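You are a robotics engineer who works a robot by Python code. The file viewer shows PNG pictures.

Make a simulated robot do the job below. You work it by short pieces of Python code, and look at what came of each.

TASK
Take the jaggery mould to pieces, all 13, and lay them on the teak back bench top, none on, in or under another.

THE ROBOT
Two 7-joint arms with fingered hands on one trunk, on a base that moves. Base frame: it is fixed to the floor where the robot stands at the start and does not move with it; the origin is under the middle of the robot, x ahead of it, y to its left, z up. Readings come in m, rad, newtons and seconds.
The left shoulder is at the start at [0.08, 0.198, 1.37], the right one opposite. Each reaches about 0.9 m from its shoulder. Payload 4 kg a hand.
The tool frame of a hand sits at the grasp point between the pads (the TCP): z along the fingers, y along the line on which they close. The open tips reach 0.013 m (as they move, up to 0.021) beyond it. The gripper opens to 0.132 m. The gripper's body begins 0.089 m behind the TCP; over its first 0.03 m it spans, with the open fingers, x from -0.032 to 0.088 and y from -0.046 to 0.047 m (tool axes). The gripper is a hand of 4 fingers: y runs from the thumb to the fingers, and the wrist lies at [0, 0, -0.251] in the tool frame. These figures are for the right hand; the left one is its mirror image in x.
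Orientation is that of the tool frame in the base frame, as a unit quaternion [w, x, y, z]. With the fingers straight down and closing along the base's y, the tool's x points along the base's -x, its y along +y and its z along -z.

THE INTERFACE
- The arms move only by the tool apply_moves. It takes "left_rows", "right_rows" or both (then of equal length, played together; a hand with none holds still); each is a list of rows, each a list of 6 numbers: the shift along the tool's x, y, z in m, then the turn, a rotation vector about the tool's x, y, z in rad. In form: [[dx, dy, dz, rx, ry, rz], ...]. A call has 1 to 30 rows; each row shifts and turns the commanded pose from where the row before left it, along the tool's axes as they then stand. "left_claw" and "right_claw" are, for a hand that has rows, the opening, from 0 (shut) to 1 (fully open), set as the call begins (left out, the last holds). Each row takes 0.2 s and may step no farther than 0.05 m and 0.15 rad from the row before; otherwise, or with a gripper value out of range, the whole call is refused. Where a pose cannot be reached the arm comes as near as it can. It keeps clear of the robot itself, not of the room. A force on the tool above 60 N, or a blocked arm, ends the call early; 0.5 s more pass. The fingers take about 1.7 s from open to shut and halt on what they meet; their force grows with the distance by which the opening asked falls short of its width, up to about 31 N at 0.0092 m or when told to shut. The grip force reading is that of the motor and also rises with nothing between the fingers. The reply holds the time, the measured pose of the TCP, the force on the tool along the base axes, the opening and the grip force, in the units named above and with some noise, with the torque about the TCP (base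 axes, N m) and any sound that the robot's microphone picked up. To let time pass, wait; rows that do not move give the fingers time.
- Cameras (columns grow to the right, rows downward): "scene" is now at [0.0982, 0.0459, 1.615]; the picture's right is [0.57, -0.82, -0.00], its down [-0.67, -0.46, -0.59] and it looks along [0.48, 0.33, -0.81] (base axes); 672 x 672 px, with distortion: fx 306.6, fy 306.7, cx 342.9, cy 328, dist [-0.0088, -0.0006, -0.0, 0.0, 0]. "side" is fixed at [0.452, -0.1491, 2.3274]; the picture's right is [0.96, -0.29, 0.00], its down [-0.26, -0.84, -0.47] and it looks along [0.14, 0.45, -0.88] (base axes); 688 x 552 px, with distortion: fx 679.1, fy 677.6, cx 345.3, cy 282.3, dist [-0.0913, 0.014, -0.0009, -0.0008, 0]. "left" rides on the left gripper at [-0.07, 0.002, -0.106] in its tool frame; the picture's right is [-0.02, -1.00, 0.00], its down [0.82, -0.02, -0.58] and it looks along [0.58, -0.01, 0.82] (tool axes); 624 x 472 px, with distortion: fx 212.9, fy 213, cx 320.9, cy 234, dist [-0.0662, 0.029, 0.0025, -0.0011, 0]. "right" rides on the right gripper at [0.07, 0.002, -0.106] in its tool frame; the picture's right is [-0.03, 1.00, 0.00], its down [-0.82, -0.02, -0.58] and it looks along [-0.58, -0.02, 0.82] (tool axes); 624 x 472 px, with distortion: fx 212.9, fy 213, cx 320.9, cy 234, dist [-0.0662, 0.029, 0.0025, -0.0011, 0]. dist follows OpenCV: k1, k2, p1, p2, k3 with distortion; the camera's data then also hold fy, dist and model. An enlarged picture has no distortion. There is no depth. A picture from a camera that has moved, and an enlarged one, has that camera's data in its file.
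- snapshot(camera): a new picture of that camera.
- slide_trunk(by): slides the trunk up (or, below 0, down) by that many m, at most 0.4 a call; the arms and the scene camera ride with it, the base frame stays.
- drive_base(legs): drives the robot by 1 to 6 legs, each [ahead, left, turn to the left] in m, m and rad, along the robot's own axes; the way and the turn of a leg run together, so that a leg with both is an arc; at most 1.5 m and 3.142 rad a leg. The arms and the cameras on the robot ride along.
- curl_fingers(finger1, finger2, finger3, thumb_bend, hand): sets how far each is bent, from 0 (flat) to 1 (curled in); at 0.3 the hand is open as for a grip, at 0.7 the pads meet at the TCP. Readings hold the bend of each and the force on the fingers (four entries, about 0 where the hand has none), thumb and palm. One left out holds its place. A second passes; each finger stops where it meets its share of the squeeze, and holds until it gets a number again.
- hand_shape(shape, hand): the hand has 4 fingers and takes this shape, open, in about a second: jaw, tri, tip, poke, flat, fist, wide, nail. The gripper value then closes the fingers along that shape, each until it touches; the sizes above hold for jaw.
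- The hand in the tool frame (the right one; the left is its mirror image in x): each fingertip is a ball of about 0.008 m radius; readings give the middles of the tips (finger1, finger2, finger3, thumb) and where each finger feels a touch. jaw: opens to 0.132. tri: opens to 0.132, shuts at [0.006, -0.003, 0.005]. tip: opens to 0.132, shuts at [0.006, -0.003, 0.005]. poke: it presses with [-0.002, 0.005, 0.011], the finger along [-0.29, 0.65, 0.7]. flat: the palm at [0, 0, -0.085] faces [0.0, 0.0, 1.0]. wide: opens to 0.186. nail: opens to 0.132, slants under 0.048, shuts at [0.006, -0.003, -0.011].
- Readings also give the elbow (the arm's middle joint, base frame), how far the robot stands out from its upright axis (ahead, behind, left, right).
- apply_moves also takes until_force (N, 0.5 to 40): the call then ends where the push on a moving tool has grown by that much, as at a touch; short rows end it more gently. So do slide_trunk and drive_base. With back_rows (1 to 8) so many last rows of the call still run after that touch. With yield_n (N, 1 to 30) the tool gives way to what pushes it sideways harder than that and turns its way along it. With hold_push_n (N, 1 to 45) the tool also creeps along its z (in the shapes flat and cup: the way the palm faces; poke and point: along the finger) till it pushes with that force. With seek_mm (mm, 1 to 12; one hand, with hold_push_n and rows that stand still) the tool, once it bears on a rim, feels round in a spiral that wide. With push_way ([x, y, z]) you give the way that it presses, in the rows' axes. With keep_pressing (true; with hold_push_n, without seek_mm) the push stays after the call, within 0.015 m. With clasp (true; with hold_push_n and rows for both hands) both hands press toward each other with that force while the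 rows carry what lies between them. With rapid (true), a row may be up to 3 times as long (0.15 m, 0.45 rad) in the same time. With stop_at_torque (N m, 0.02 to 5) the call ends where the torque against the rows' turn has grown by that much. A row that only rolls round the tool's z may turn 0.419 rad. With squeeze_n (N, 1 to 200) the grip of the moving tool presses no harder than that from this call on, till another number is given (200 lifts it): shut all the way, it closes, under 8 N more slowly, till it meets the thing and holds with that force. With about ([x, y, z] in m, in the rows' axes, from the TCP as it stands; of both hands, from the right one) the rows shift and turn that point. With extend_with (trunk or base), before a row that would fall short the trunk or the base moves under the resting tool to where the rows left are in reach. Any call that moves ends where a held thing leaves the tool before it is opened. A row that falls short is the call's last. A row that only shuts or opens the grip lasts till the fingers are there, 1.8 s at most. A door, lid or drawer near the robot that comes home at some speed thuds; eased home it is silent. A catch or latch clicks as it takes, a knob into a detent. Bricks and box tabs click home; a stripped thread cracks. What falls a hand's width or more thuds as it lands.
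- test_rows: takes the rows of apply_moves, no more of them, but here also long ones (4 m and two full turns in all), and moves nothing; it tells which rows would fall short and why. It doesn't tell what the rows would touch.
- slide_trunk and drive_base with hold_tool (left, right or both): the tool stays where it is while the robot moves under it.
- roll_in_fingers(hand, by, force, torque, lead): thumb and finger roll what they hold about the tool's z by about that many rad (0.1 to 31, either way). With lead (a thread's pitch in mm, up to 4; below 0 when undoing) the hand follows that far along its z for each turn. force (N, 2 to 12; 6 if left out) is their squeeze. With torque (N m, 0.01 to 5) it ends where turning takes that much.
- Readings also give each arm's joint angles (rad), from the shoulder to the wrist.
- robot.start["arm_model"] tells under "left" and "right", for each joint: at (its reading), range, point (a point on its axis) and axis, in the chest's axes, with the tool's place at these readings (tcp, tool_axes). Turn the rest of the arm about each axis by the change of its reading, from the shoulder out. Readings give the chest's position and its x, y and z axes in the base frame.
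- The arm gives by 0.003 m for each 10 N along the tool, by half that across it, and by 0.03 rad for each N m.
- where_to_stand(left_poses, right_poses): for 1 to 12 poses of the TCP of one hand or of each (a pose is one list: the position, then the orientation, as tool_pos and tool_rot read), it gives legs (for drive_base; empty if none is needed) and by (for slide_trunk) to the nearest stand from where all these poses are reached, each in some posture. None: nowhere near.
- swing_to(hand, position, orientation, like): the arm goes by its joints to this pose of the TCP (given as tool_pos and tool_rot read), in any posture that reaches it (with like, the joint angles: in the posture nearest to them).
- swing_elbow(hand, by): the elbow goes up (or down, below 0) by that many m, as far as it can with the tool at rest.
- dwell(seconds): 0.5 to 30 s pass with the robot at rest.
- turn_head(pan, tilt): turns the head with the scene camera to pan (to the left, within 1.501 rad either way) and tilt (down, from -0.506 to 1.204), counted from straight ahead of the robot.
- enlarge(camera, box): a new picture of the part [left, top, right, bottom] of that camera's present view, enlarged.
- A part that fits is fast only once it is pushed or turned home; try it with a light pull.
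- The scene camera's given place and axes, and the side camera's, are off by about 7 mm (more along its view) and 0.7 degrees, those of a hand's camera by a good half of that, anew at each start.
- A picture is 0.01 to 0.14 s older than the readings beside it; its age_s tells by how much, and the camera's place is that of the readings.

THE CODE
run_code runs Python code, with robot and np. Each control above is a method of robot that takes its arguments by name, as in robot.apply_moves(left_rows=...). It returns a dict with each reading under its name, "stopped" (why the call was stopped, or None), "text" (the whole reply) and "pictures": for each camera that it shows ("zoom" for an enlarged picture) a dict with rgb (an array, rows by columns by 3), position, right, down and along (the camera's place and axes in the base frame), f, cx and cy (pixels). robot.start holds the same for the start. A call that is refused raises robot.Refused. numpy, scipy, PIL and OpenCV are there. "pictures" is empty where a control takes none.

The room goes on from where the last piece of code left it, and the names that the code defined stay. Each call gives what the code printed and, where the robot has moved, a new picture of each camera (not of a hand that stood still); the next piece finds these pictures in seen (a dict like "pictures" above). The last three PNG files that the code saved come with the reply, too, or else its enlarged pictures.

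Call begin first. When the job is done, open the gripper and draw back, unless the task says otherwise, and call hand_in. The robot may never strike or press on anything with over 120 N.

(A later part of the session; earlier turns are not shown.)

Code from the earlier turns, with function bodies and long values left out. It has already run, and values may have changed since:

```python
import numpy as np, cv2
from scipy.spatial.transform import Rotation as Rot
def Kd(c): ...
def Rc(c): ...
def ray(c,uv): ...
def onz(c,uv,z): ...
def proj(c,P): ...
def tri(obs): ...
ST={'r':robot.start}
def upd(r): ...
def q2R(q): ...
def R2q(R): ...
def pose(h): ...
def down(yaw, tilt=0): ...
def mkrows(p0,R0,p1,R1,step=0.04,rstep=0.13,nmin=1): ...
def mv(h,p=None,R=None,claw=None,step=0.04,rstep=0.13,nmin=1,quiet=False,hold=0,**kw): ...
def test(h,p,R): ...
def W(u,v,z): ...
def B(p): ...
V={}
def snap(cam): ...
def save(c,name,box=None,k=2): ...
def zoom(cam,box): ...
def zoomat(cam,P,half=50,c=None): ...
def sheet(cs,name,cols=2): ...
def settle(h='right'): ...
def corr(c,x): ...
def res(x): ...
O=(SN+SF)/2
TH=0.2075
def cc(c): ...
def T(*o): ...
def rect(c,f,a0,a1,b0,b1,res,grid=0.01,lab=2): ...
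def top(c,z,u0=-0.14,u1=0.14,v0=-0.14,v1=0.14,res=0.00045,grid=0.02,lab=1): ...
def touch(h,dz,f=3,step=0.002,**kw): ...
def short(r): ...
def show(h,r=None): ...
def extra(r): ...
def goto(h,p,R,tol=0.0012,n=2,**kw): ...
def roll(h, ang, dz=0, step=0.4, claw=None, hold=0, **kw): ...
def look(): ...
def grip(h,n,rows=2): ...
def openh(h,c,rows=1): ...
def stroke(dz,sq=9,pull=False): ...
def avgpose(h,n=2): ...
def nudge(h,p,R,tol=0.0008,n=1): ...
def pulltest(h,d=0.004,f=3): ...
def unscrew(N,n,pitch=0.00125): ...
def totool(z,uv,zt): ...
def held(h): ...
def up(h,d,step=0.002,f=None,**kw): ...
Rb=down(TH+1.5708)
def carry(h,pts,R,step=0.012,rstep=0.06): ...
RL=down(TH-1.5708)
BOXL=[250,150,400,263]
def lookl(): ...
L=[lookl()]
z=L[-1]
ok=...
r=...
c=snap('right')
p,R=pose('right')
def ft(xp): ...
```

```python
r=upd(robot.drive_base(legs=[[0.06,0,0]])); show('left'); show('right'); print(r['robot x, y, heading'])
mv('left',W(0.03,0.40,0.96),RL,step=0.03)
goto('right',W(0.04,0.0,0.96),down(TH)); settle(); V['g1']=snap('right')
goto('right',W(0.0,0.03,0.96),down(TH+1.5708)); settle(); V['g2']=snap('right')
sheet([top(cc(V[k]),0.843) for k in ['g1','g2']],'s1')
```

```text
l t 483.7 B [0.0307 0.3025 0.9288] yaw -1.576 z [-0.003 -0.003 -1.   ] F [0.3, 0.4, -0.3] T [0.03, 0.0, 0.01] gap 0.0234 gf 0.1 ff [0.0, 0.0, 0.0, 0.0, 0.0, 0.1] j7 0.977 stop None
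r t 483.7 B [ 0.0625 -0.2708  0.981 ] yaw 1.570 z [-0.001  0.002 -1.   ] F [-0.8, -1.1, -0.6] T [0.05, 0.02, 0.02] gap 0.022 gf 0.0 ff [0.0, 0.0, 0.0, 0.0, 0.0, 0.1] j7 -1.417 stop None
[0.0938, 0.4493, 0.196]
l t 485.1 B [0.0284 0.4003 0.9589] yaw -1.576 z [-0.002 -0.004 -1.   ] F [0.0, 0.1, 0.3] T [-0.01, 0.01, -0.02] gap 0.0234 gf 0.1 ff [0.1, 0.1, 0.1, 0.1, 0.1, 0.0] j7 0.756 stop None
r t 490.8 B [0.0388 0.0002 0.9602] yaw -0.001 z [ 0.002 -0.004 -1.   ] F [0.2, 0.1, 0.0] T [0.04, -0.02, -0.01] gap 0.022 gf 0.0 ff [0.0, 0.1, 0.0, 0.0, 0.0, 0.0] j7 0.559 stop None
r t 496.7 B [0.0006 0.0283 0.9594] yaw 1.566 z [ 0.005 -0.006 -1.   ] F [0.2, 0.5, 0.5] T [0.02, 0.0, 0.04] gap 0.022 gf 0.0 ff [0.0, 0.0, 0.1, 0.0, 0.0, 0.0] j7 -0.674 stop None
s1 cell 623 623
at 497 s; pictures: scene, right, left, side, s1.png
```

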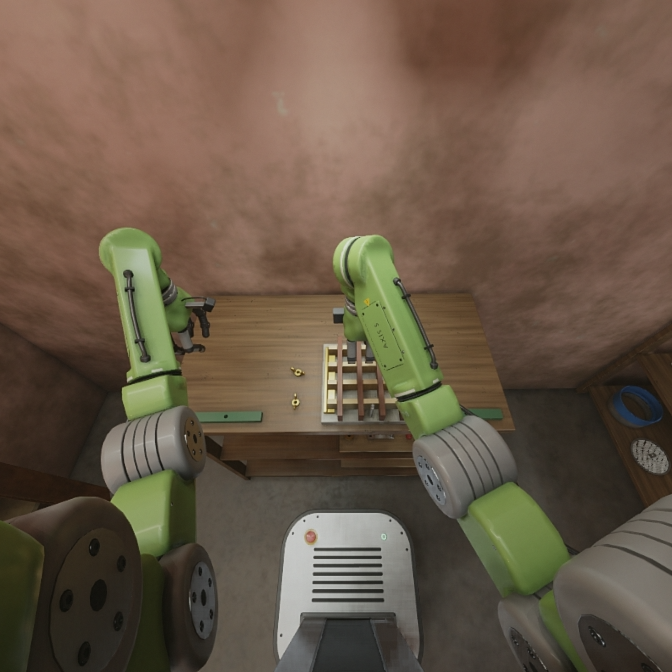

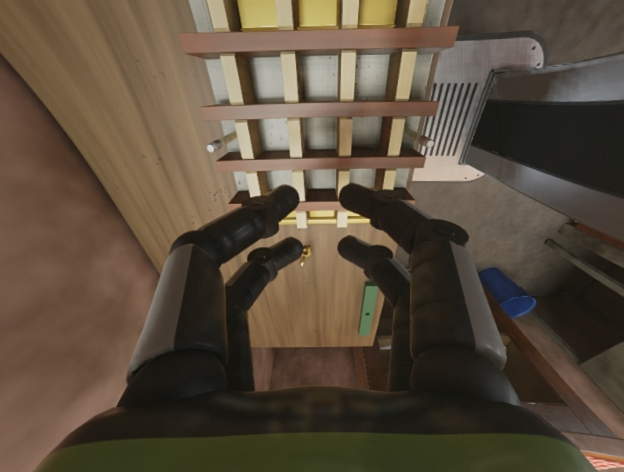

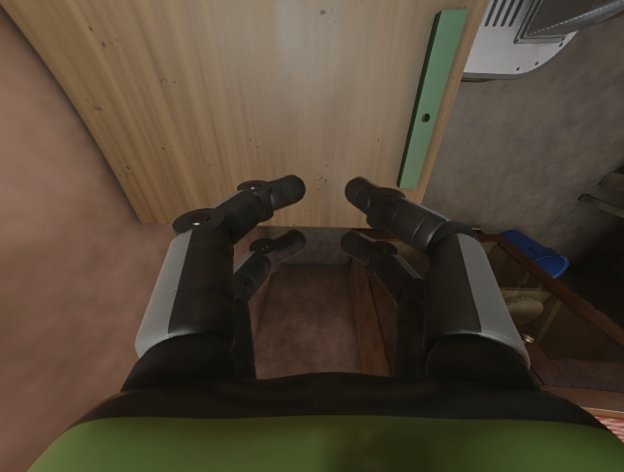

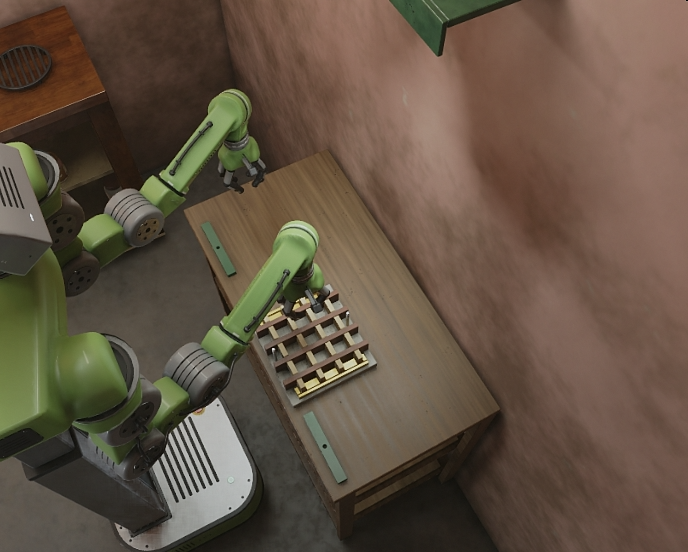

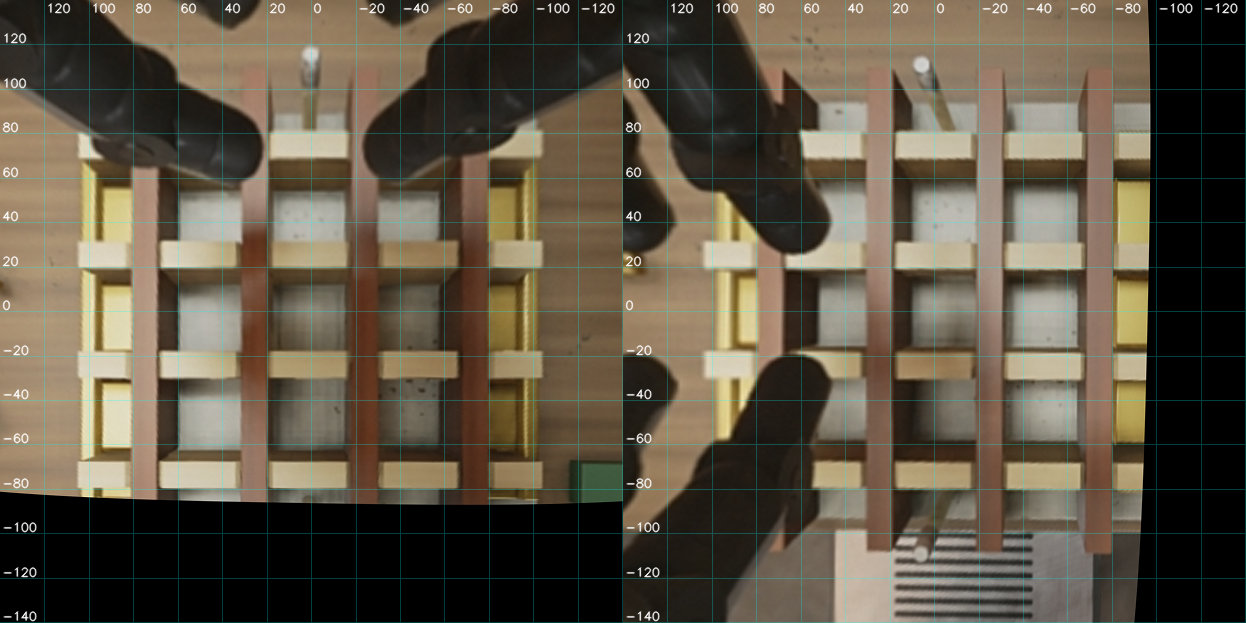

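```python
mv('right',W(0.06,-0.28,0.98),Rb,step=0.03)
PHI=np.radians(24)
def tilted(R,phi=PHI): return Rot.from_rotvec(Rot.from_euler('z',TH).apply([0,-phi,0]))*R
for uc in [0.267,0.03]:
    print(test('left',W(uc,0.34,0.815),tilted(RL)))
RP=down(TH-np.pi+1e-4)
mv('left',W(0.0,0.2,0.94),RP)
print(test('left',W(-0.0242,-0.074,0.835),RP).split('\n')[0])
goto('left',W(-0.0242,0.0741,0.90),RP)
goto('left',W(-0.0242,0.0741,0.864),RP,step=0.01); print(ST['r']['left_joint angles'])
sheet([lookl()],'s1',1)
```

```text
r t 500.4 B [ 0.064  -0.278   0.9785] yaw 1.566 z [ 0.001  0.008 -1.   ] F [0.7, 0.4, -0.5] T [0.01, -0.01, 0.02] gap 0.022 gf 0.1 ff [0.0, 0.0, 0.0, 0.0, 0.1, 0.0] j7 -1.306 stop None
every row is in reach
left fingertips at the last pose, as now bent (base frame): [[0.788, 0.862, 0.822], [0.781, 0.897, 0.822], [0.747, 0.89, 0.807], [0.754, 0.855, 0.807]]
every row is in reach
left fingertips at the last pose, as now bent (base frame): [[0.556, 0.812, 0.821], [0.549, 0.847, 0.821], [0.515, 0.84, 0.806], [0.522, 0.805, 0.806]]
l t 503.5 B [0.0011 0.1986 0.9433] yaw -3.139 z [ 0.005  0.008 -1.   ] F [-0.6, -0.4, -0.2] T [0.01, -0.01, -0.01] gap 0.0234 gf 0.0 ff [0.0, 0.0, 0.0, 0.1, 0.0, 0.1] j7 -0.248 stop None
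every row is in reach
l t 507.6 B [-0.0253  0.0748  0.8994] yaw 3.138 z [ 0.002 -0.002 -1.   ] F [0.4, 0.2, 0.3] T [-0.01, -0.03, -0.01] gap 0.0234 gf 0.2 ff [0.0, 0.0, 0.1, 0.0, 0.0, 0.0] j7 -0.133 stop None
l t 511.0 B [-0.0252  0.0753  0.8642] yaw -3.137 z [-0.002  0.002 -1.   ] F [0.1, -0.1, 0.1] T [-0.03, -0.02, 0.03] gap 0.0234 gf 0.0 ff [0.1, 0.1, 0.1, 0.1, 0.1, 0.0] j7 -0.197 stop None
[-0.452, -0.241, 1.086, 1.031, 0.908, -2.396, -0.197]
s1 cell 624 471
at 512 s; pictures: scene, right, left, side, s1.png
```

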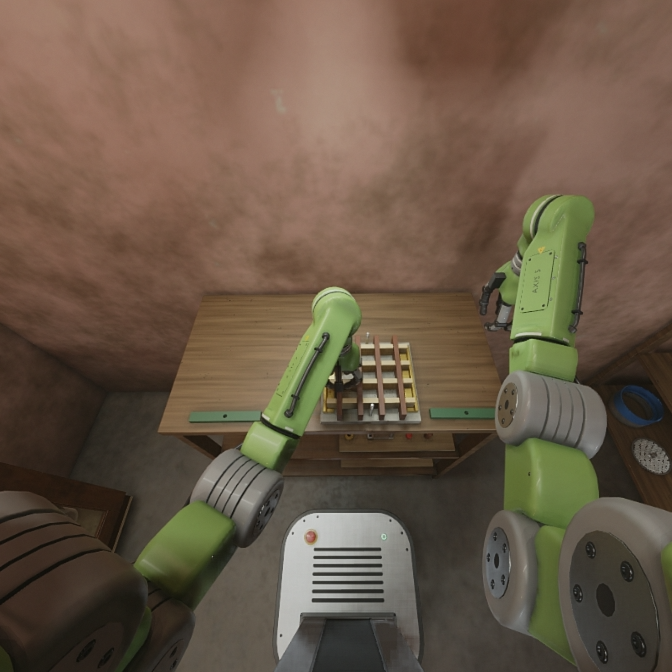

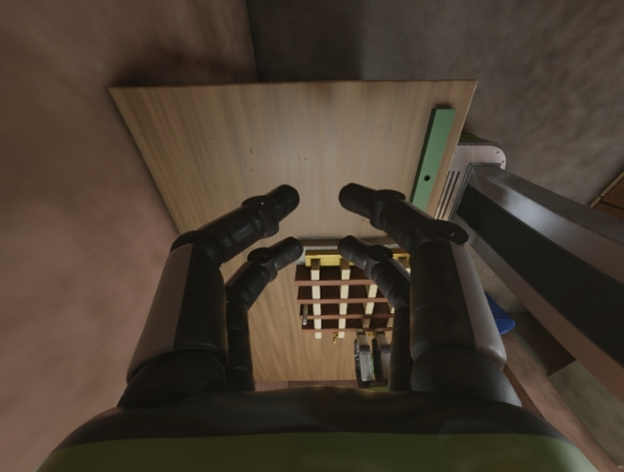

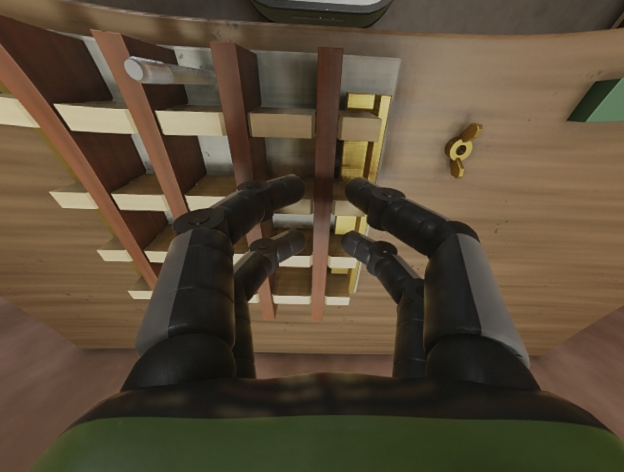

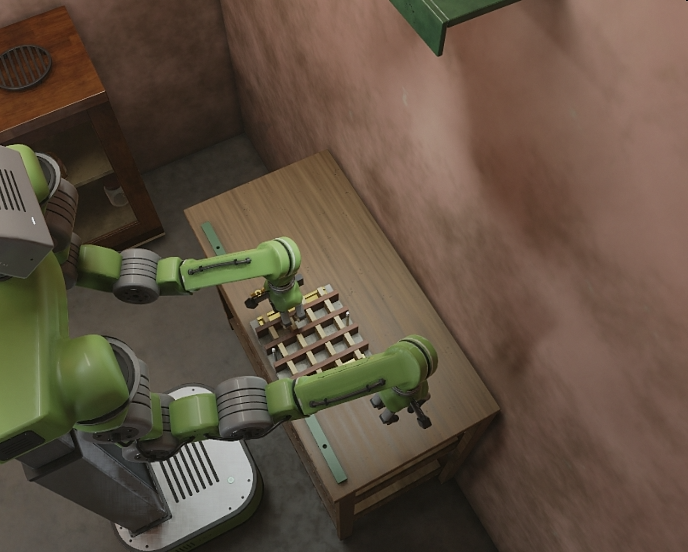

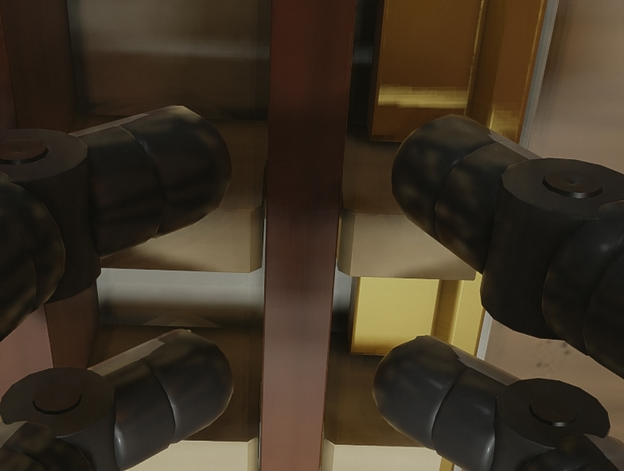

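```python
ZG=0.8346
r=mv('left',W(-0.0242,0.0741,ZG),RP,step=0.002,until_force=3)
if not r['stopped']:
    L=[lookl()]
    grip('left',14); show('left'); zg=pose('left')[0][2]
    r=up('left',0.012,step=0.001,f=6); L.append(lookl()); show('left')
    sheet(L,'s1')
    robot.enlarge(camera='side',box=[240,270,390,420])
```

```text
l t 514.9 B [-0.0223  0.074   0.8336] yaw 3.134 z [ 0.006  0.003 -1.   ] F [-0.7, 0.6, 1.3] T [-0.09, -0.02, 0.01] gap 0.0233 gf 0.1 ff [0.9, 0.8, 0.0, 0.0, 0.0, 0.0] j7 -0.283 stop None
l t 516.8 B [-0.0225  0.0739  0.8333] yaw 3.134 z [ 0.006  0.003 -1.   ] F [0.5, 1.4, 0.0] T [0.01, 0.01, -0.01] gap 0.0094 gf 14.1 ff [12.0, 11.9, 11.5, 0.1, 12.5, 0.0] j7 -0.283 stop None
l t 519.5 B [-0.0244  0.0739  0.8453] yaw 3.134 z [ 0.006  0.003 -1.   ] F [0.5, -0.1, -0.7] T [-0.02, 0.0, 0.01] gap 0.0095 gf 14.3 ff [12.1, 11.8, 11.4, 0.1, 12.5, 0.0] j7 -0.255 stop None
l t 520.0 B [-0.0244  0.0738  0.8451] yaw 3.136 z [ 0.006  0.003 -1.   ] F [0.6, 0.6, -0.8] T [0.02, -0.02, -0.01] gap 0.0095 gf 13.7 ff [12.2, 11.7, 11.6, 0.0, 12.5, 0.1] j7 -0.255 stop None
s1 cell 624 471
at 520 s; pictures: scene, left, side, s1.png
```

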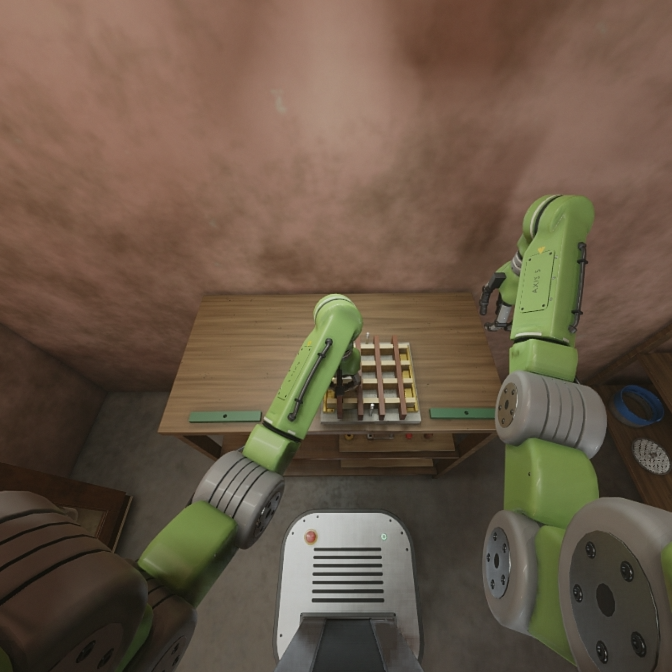

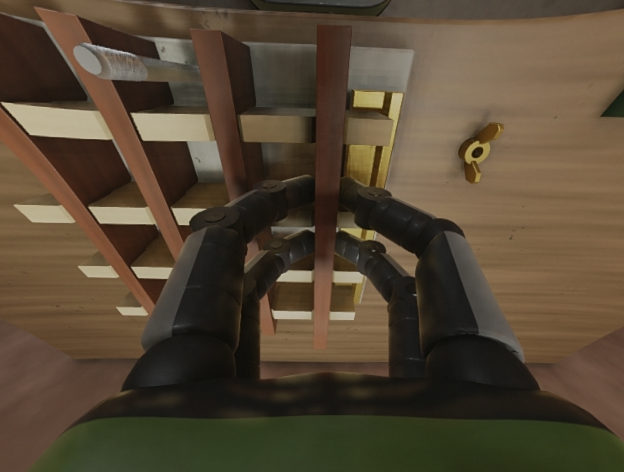

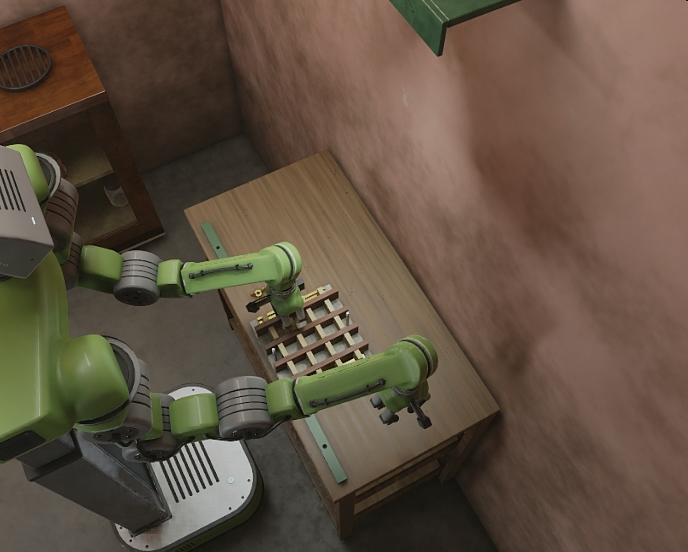

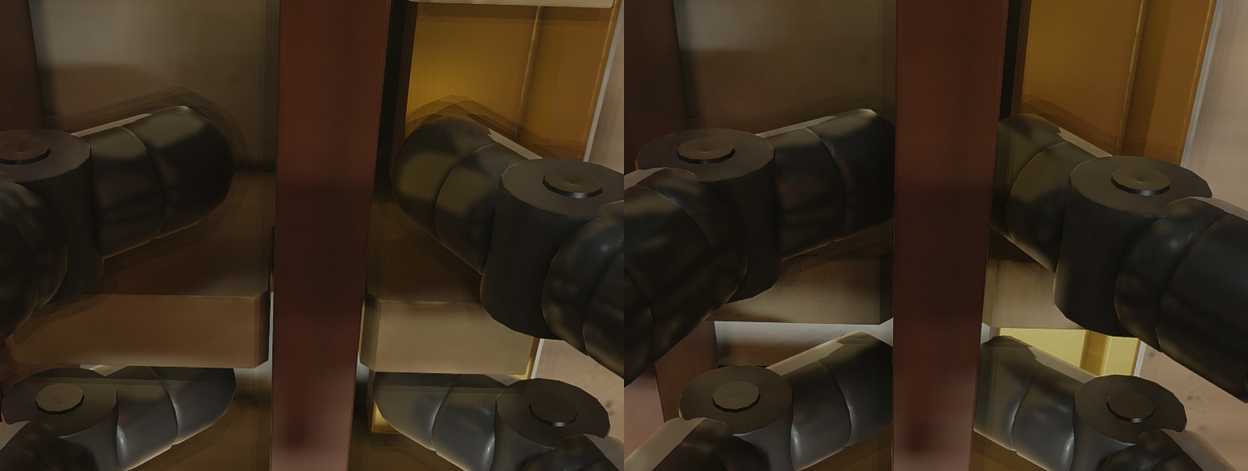

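```python
r=up('left',0.05,step=0.002,f=6)
ok=held('left') and not r['stopped']
if ok: ok=carry('left',[(-0.0242,0.0741,0.91),(0.0,0.24,0.91)],RP)
if ok: ok=carry('left',[(0.12,0.34,0.89)],RL,rstep=0.08)
settle(); robot.enlarge(camera='scene',box=[150,290,350,490])
if ok: ok=carry('left',[(0.26,0.34,0.86),(0.267,0.34,0.832)],tilted(RL))
if ok:
    r=touch('left',0.028,f=2.5,step=0.001)
    print(ST['r']['left_fingertips'])
    robot.enlarge(camera='side',box=[230,130,400,266])
```

```text
l t 525.4 B [-0.0241  0.0752  0.8955] yaw 3.134 z [ 0.006  0.003 -1.   ] F [-0.1, -0.5, 0.5] T [-0.01, 0.04, 0.02] gap 0.0095 gf 14.5 ff [12.4, 11.8, 11.6, 0.0, 12.5, 0.0] j7 -0.134 stop None
l t 526.1 B [-0.0244  0.0732  0.9108] yaw -3.137 z [-0.007 -0.005 -1.   ] F [-0.5, 0.8, -1.5] T [-0.01, 0.02, 0.01] gap 0.0095 gf 14.1 ff [12.3, 11.8, 11.6, 0.0, 12.6, 0.0] j7 -0.089 stop None
l t 529.4 B [0.0003 0.2395 0.9128] yaw -3.139 z [ 0.002 -0.    -1.   ] F [0.8, 1.1, -0.4] T [-0.02, 0.04, 0.01] gap 0.0095 gf 14.0 ff [12.3, 11.9, 11.5, 0.1, 12.5, 0.1] j7 -0.471 stop None
l t 534.6 B [0.1202 0.3389 0.8868] yaw -1.580 z [ 0.004  0.001 -1.   ] F [-0.7, -0.9, 0.6] T [-0.01, 0.02, -0.01] gap 0.0095 gf 14.0 ff [12.4, 11.6, 11.7, 0.0, 12.4, 0.0] j7 0.599 stop None
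l t 538.0 B [0.2599 0.3415 0.8618] yaw -1.568 z [ 0.406 -0.003 -0.914] F [-0.2, -0.1, 0.4] T [-0.02, -0.01, 0.0] gap 0.0095 gf 14.0 ff [12.3, 11.7, 11.9, 0.1, 12.5, 0.0] j7 0.274 stop None
l t 538.9 B [0.266  0.3394 0.8316] yaw -1.566 z [ 0.412  0.005 -0.911] F [-0.9, -0.1, -1.0] T [-0.01, -0.01, 0.01] gap 0.0095 gf 13.8 ff [12.4, 11.7, 12.0, 0.0, 12.5, 0.0] j7 0.227 stop None
l t 544.2 B [0.2682 0.34   0.8111] yaw -1.566 z [ 0.412  0.005 -0.911] F [-0.5, -0.2, -0.3] T [-0.01, 0.0, 0.03] gap 0.0102 gf 14.4 ff [13.0, 13.1, 13.1, 0.0, 13.0, 0.0] j7 0.195 stop stopped in row 24 (left hand): the force on the tool changed by as much as was asked; the commanded pose now lies on the row's line, as far along as the tool got
[[-0.0177, 0.0102, 0.0051], [0.0175, 0.0118, 0.0053], [0.0184, -0.0112, 0.004], [-0.018, -0.0107, 0.0037]]
at 544 s; pictures: scene, left, side, 524_zoom.png, 528_zoom.png
```

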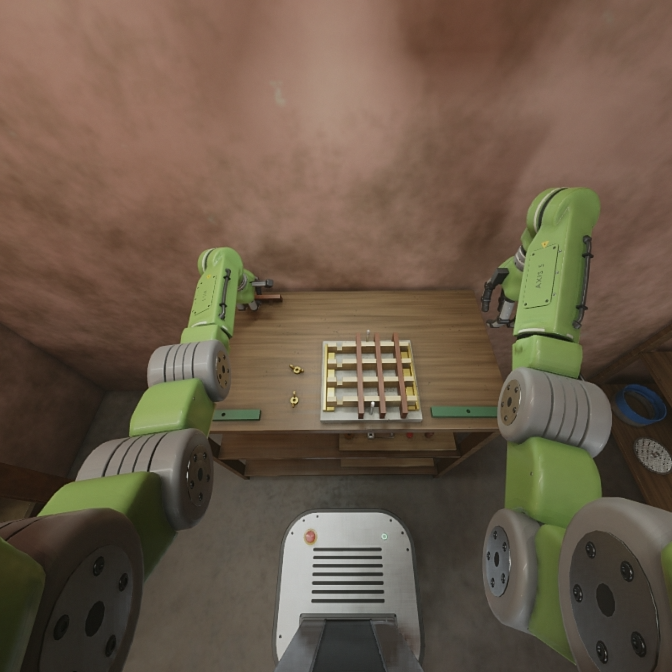

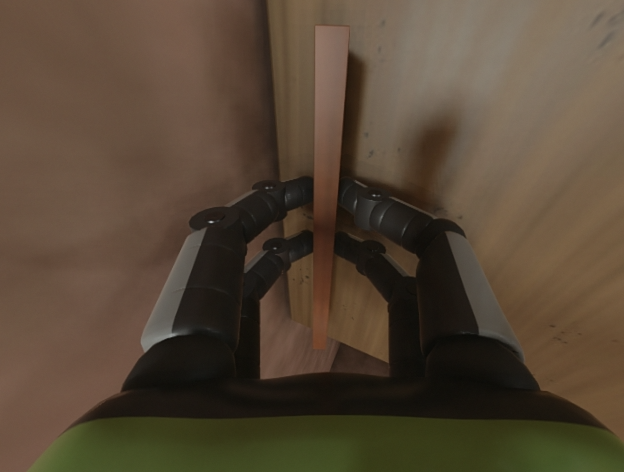

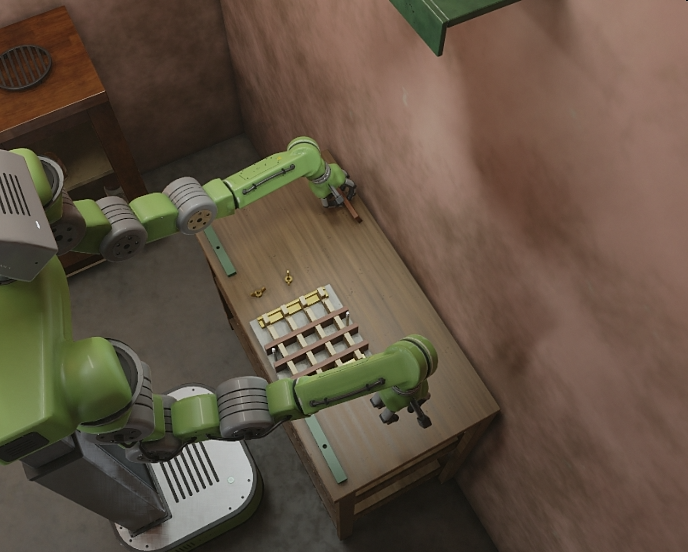

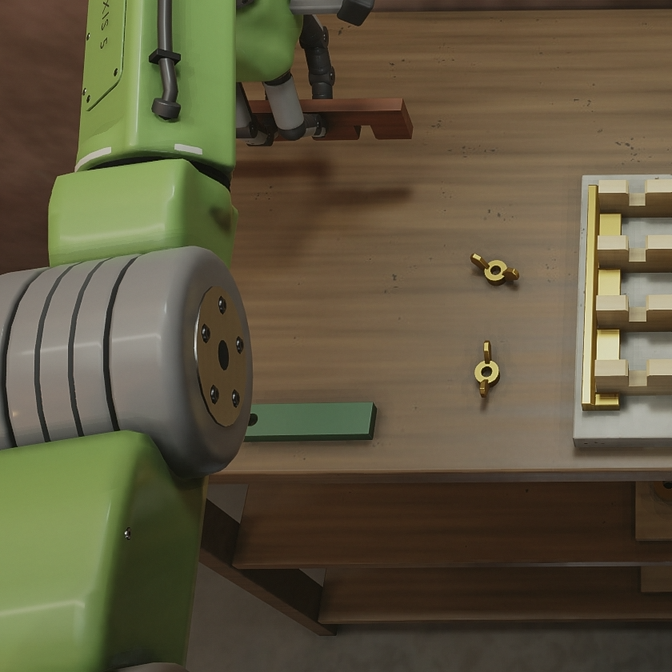

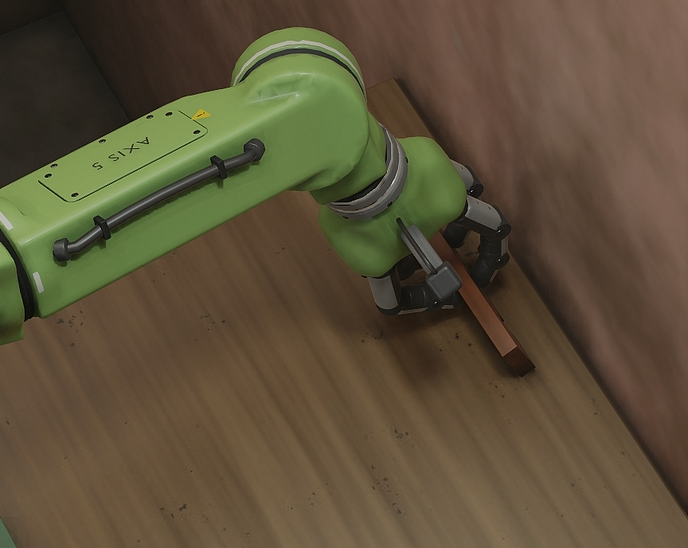

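```python
print('back right corner',B(onz(cc(seen['right']) if 'right' in seen else cc(snap('right')),(110,88),0.78)))
ZB=0.7815
def lowtip(h):
    p,R=pose(h); t=p+R.apply(ST['r'][h+'_fingertips']); return t[:,2].min()-0.008-ZB, np.array([B(x) for x in t])
def shift(h,d,step,**kw):
    d=Rot.from_euler('z',TH).apply(d); n=int(np.ceil(np.linalg.norm(d)/step)); v=pose(h)[1].inv().apply(d/n)
    r=upd(robot.apply_moves(**{h+'_rows':[[float(v[0]),float(v[1]),float(v[2]),0,0,0]]*n},**kw)); return r
L=[]
openh('left',0.16); show('left'); L.append(snap('left'))
openh('left',0.24); show('left'); L.append(snap('left')); print(lowtip('left'))
cl=lowtip('left')[0]
shift('left',[-0.004,0,-(cl-0.0025)],0.001,until_force=3); show('left'); L.append(snap('left')); print(lowtip('left'))
shift('left',[-0.012,0,0],0.001,until_force=3); show('left'); L.append(snap('left'))
sheet(L,'s1')
```

```text
back right corner [ 0.3123 -0.3541  0.78  ]
l t 546.4 B [0.266  0.3409 0.8117] yaw -1.566 z [ 0.412  0.005 -0.911] F [-0.4, -1.3, -1.0] T [0.0, -0.01, -0.01] gap 0.0188 gf 0.1 ff [0.0, 0.1, 0.1, 0.0, 0.0, 0.0] j7 0.195 stop None
l t 547.2 B [0.268  0.3403 0.8105] yaw -1.566 z [ 0.412  0.005 -0.911] F [0.0, 1.0, -0.3] T [0.02, -0.02, 0.02] gap 0.0306 gf 0.0 ff [0.0, 0.1, 0.1, 0.0, 0.1, 0.1] j7 0.195 stop None
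(np.float64(0.006477659056919993), array([[0.2917, 0.3226, 0.8152],
       [0.292 , 0.3587, 0.8155],
       [0.2483, 0.3586, 0.796 ],
       [0.2492, 0.322 , 0.7965]]))
l t 548.9 B [0.2617 0.3392 0.8085] yaw -1.566 z [ 0.412  0.005 -0.911] F [1.2, 0.6, -0.4] T [0.01, -0.02, 0.02] gap 0.0307 gf 0.1 ff [0.0, 0.1, 0.1, 0.1, 0.2, 0.0] j7 0.199 stop None
(np.float64(0.0044776590569199914), array([[0.2853, 0.3215, 0.8132],
       [0.2857, 0.3576, 0.8135],
       [0.2419, 0.3575, 0.794 ],
       [0.2428, 0.3209, 0.7945]]))
l t 551.6 B [0.2507 0.3394 0.806 ] yaw -1.566 z [ 0.413  0.006 -0.911] F [0.8, -0.5, -0.7] T [0.02, 0.0, 0.01] gap 0.0307 gf 0.1 ff [0.0, 0.1, 0.1, 0.0, 0.0, 0.1] j7 0.211 stop None
s1 cell 624 472
at 552 s; pictures: scene, left, side, s1.png
```

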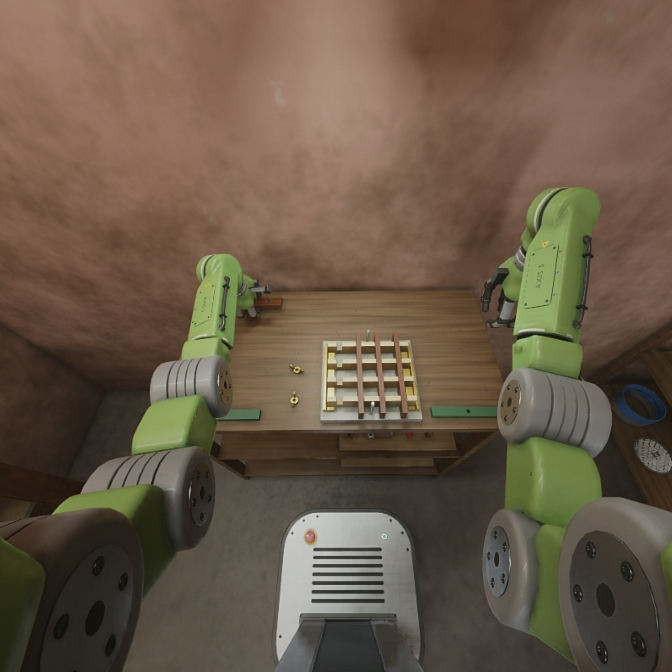

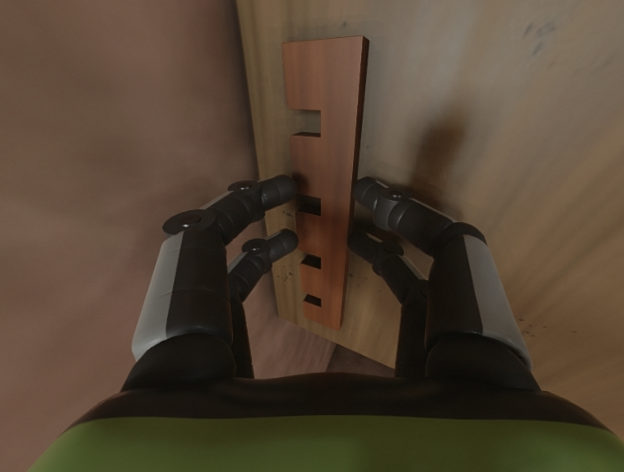

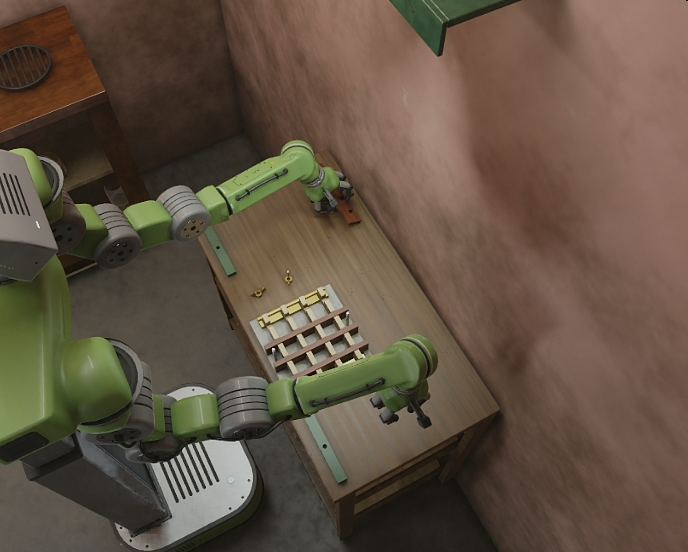

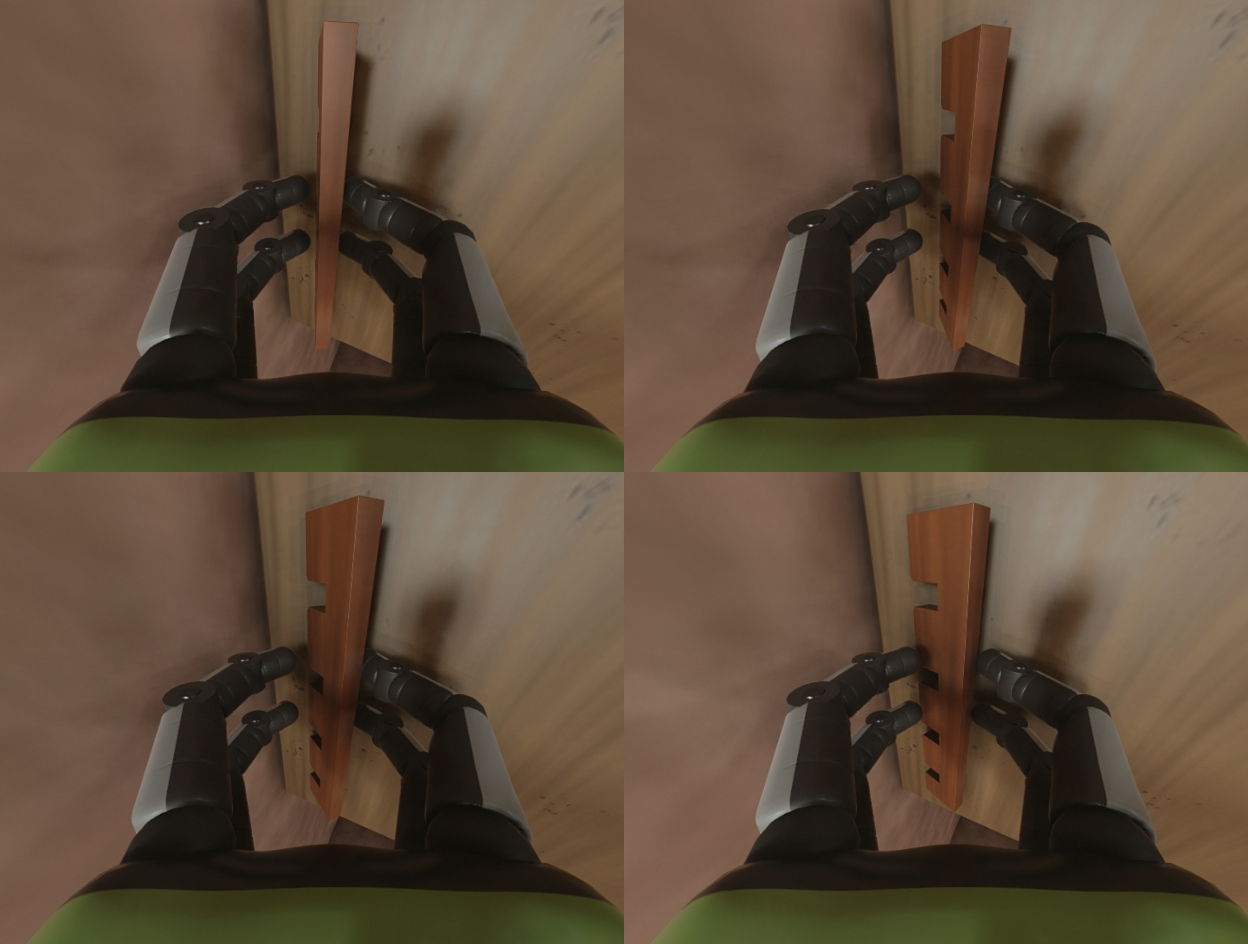

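```python
L=[]
shift('left',[-0.006,0,0],0.001,until_force=3); show('left'); L.append(snap('left'))
shift('left',[-0.007,0,0],0.001,until_force=3); show('left'); L.append(snap('left'))
sheet(L,'s1')
```

```text
l t 553.4 B [0.2437 0.3395 0.8077] yaw -1.566 z [ 0.413  0.006 -0.911] F [-0.6, -0.6, 0.0] T [0.01, -0.01, -0.02] gap 0.0306 gf 0.0 ff [0.0, 0.0, 0.1, 0.1, 0.0, 0.1] j7 0.218 stop None
l t 555.3 B [0.238  0.3394 0.8084] yaw -1.566 z [ 0.412  0.005 -0.911] F [0.7, 0.4, -0.1] T [-0.03, -0.01, 0.0] gap 0.0306 gf 0.1 ff [0.0, 0.0, 0.0, 0.1, 0.0, 0.0] j7 0.223 stop None
s1 cell 624 472
at 555 s; pictures: scene, left, side, s1.png
```

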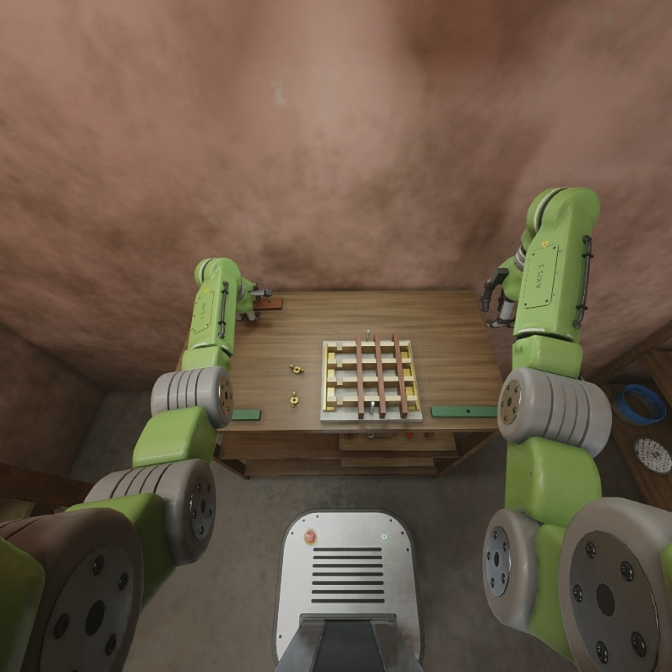

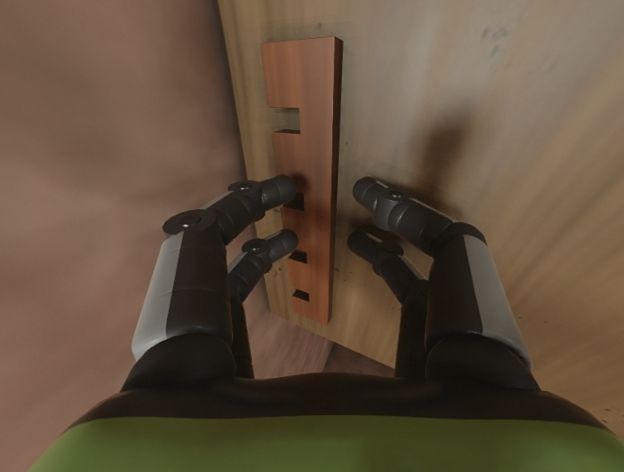

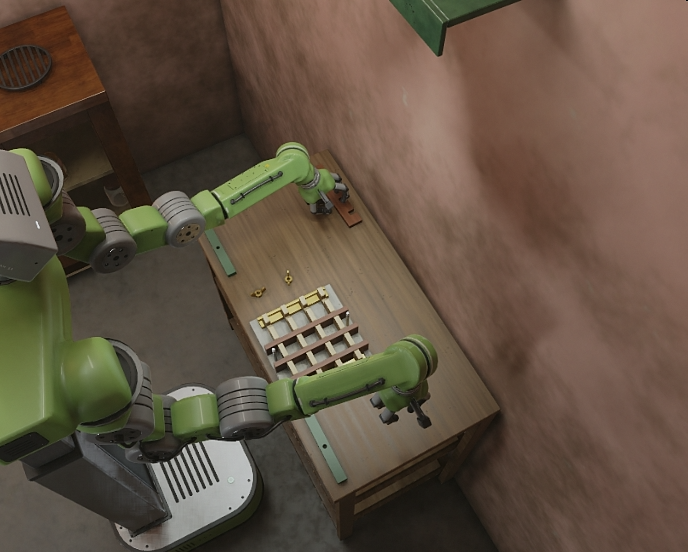

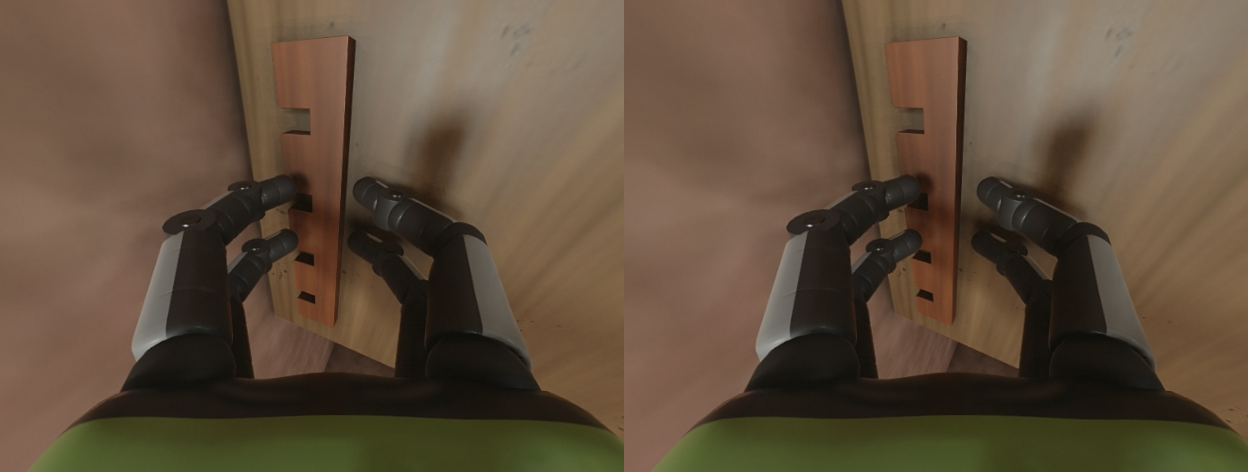

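```python
def bad(r,h,needheld=True):
    if short(r) or r['stopped'] or (needheld and not held(h)): print('HALT'); return True
    return False
def pick(h,u,v,R,zg=0.836,lift=0.062,claw=0.16,zhi=0.93):
    p=B(pose(h)[0])
    r=mv(h,W(u,v,zhi),R,claw=claw,step=0.03,quiet=True)
    if bad(r,h,False): show(h); return False
    r=goto(h,W(u,v,0.864),R,step=0.012)
    if bad(r,h,False): return False
    r=mv(h,W(u,v,zg),R,step=0.002,until_force=3)
    if bad(r,h,False): return False
    IM.append(snap(h))
    r=grip(h,14); show(h)
    if not(0.006<r[h+'_finger_gap']<0.013 and held(h)): print('bad grip'); return False
    r=up(h,0.014,step=0.001,f=6)
    if bad(r,h): return False
    r=up(h,lift-0.014,step=0.002,f=6)
    IM.append(snap(h))
    return not bad(r,h)
def lay(h,u,v,R):
    Rt=tilted(R)
    if not carry(h,[(u-0.005,v,0.865)],Rt): return False
    r=goto(h,W(u,v,0.83),Rt,step=0.01)
    if bad(r,h): return False
    r=touch(h,0.027,f=2.5,step=0.001)
    if not r['stopped'] or pose(h)[0][2]>0.818 or not held(h): print('no proper touch'); return False
    IM.append(snap(h))
    openh(h,0.16); openh(h,0.24)
    cl=lowtip(h)[0]
    r=shift(h,[-0.004,0,-(cl-0.0025)],0.001,until_force=3)
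    if r['stopped']: show(h); shift(h,[0,0,0.001],0.001)
    r=shift(h,[-0.026,0,0],0.001,until_force=3); show(h)
    IM.append(snap(h))
    if r['stopped']: return False
    r=shift(h,[-0.006,0,0.05],0.01); extra(r)
    return True
shift('left',[-0.006,0,0.05],0.01)
mv('left',W(0.1,0.3,0.93),RL,step=0.03)
def brown(v,u,off=0.002):
    global IM; IM=[]
    mv('left',W(0.02,0.22,0.93),RP,step=0.03,claw=0.16,quiet=True)
    ok=pick('left',-0.0242,v+off,RP)
    zc=0.91 if v>0 else 0.93
    if ok: ok=carry('left',[(-0.0242,v+off,zc),(0.0,0.24,zc)],RP)
    if ok: ok=carry('left',[(min(u,0.1),0.34,0.89)],RL,rstep=0.08)
    if ok: ok=lay('left',u,0.34,RL)
    if ok: mv('left',W(min(u,0.1),0.32,0.93),RL,step=0.03)
    if IM: sheet(IM,'s1')
    return ok
print(brown(0.0247,0.192))
```

```text
l t 558.5 B [0.1003 0.3028 0.9322] yaw -1.577 z [ 0.     0.003 -1.   ] F [-0.4, -0.5, 0.9] T [-0.04, 0.01, 0.03] gap 0.0306 gf 0.1 ff [0.0, 0.0, 0.0, 0.0, 0.0, 0.0] j7 0.799 stop None
l t 567.8 B [-0.0236  0.0262  0.864 ] yaw -3.141 z [ 0.004 -0.    -1.   ] F [0.8, 0.4, 0.8] T [0.0, -0.03, 0.03] gap 0.0221 gf 0.1 ff [0.0, 0.1, 0.0, 0.0, 0.0, 0.0] j7 -0.166 stop None
l t 571.5 B [-0.0243  0.0243  0.8365] yaw -3.141 z [ 0.002 -0.002 -1.   ] F [-0.8, -1.0, 0.1] T [0.0, -0.03, 0.01] gap 0.0221 gf 0.1 ff [0.0, 0.0, 0.1, 0.1, 0.1, 0.0] j7 -0.223 stop None
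l t 572.8 B [-0.0244  0.0246  0.836 ] yaw -3.141 z [ 0.002 -0.002 -1.   ] F [0.3, 0.8, -0.6] T [0.01, 0.0, 0.01] gap 0.0103 gf 14.1 ff [12.3, 12.7, 12.9, 0.1, 12.2, 0.1] j7 -0.225 stop None
l t 575.9 B [-0.024   0.0261  0.8492] yaw -3.141 z [ 0.002 -0.002 -1.   ] F [-0.1, -0.2, -1.0] T [0.0, -0.02, 0.0] gap 0.0097 gf 14.1 ff [12.2, 13.0, 12.9, 0.0, 11.6, 0.1] j7 -0.199 stop None
l t 581.1 B [-0.0238  0.0256  0.8984] yaw -3.141 z [ 0.002 -0.002 -1.   ] F [-0.5, -0.3, -1.7] T [-0.02, 0.01, -0.01] gap 0.0097 gf 13.8 ff [12.4, 12.6, 12.6, 0.0, 12.4, 0.1] j7 -0.099 stop None
l t 581.7 B [-0.0237  0.0274  0.9089] yaw -3.139 z [-0.004  0.002 -1.   ] F [-0.6, 0.4, -1.4] T [0.0, 0.04, -0.01] gap 0.0091 gf 13.9 ff [12.5, 12.5, 12.5, 0.0, 12.6, 0.1] j7 -0.073 stop None
l t 586.3 B [-0.0012  0.2388  0.9093] yaw 3.134 z [-0.002  0.    -1.   ] F [0.0, -0.3, -0.3] T [0.02, 0.02, 0.03] gap 0.0091 gf 13.7 ff [12.5, 12.5, 12.4, 0.0, 12.6, 0.1] j7 -0.501 stop None
l t 590.8 B [0.1021 0.3409 0.8867] yaw -1.566 z [ 0.002 -0.009 -1.   ] F [0.3, -1.1, -1.1] T [-0.03, 0.01, 0.01] gap 0.0091 gf 14.0 ff [12.2, 12.7, 12.7, 0.0, 12.2, 0.0] j7 0.604 stop None
l t 592.8 B [0.1877 0.3401 0.8678] yaw -1.570 z [ 0.405  0.01  -0.914] F [-0.8, 0.9, -0.5] T [0.0, 0.0, -0.01] gap 0.0091 gf 13.8 ff [12.3, 12.6, 12.8, 0.0, 12.3, 0.1] j7 0.319 stop None
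l t 596.1 B [0.1929 0.3418 0.8306] yaw -1.569 z [ 0.398 -0.002 -0.917] F [-0.5, 1.3, -0.3] T [-0.05, 0.0, -0.01] gap 0.0091 gf 14.0 ff [12.3, 12.6, 12.7, 0.1, 12.3, 0.0] j7 0.265 stop None
l t 600.9 B [0.1924 0.3409 0.8123] yaw -1.571 z [ 0.4    0.001 -0.917] F [-0.6, 0.8, 0.3] T [0.08, 0.01, 0.01] gap 0.0098 gf 13.9 ff [11.6, 13.8, 13.1, 0.0, 12.3, 0.0] j7 0.241 stop stopped in row 22 (left hand): the force on the tool changed by as much as was asked; the commanded pose now lies on the row's line, as far along as the tool got
l t 610.2 B [0.1629 0.3414 0.8086] yaw -1.579 z [ 0.399 -0.003 -0.917] F [-0.5, -0.6, -0.8] T [0.02, 0.03, 0.0] gap 0.0309 gf 0.0 ff [0.0, 0.0, 0.0, 0.0, 0.1, 0.0] j7 0.232 stop None
l t 613.3 B [0.1012 0.3216 0.9317] yaw -1.573 z [ 0.006  0.002 -1.   ] F [0.4, -0.2, 0.4] T [-0.04, 0.01, -0.01] gap 0.0309 gf 0.0 ff [0.0, 0.0, 0.0, 0.1, 0.0, 0.0] j7 0.716 stop None
s1 cell 624 472
True
at 613 s; pictures: scene, left, side, s1.png
```

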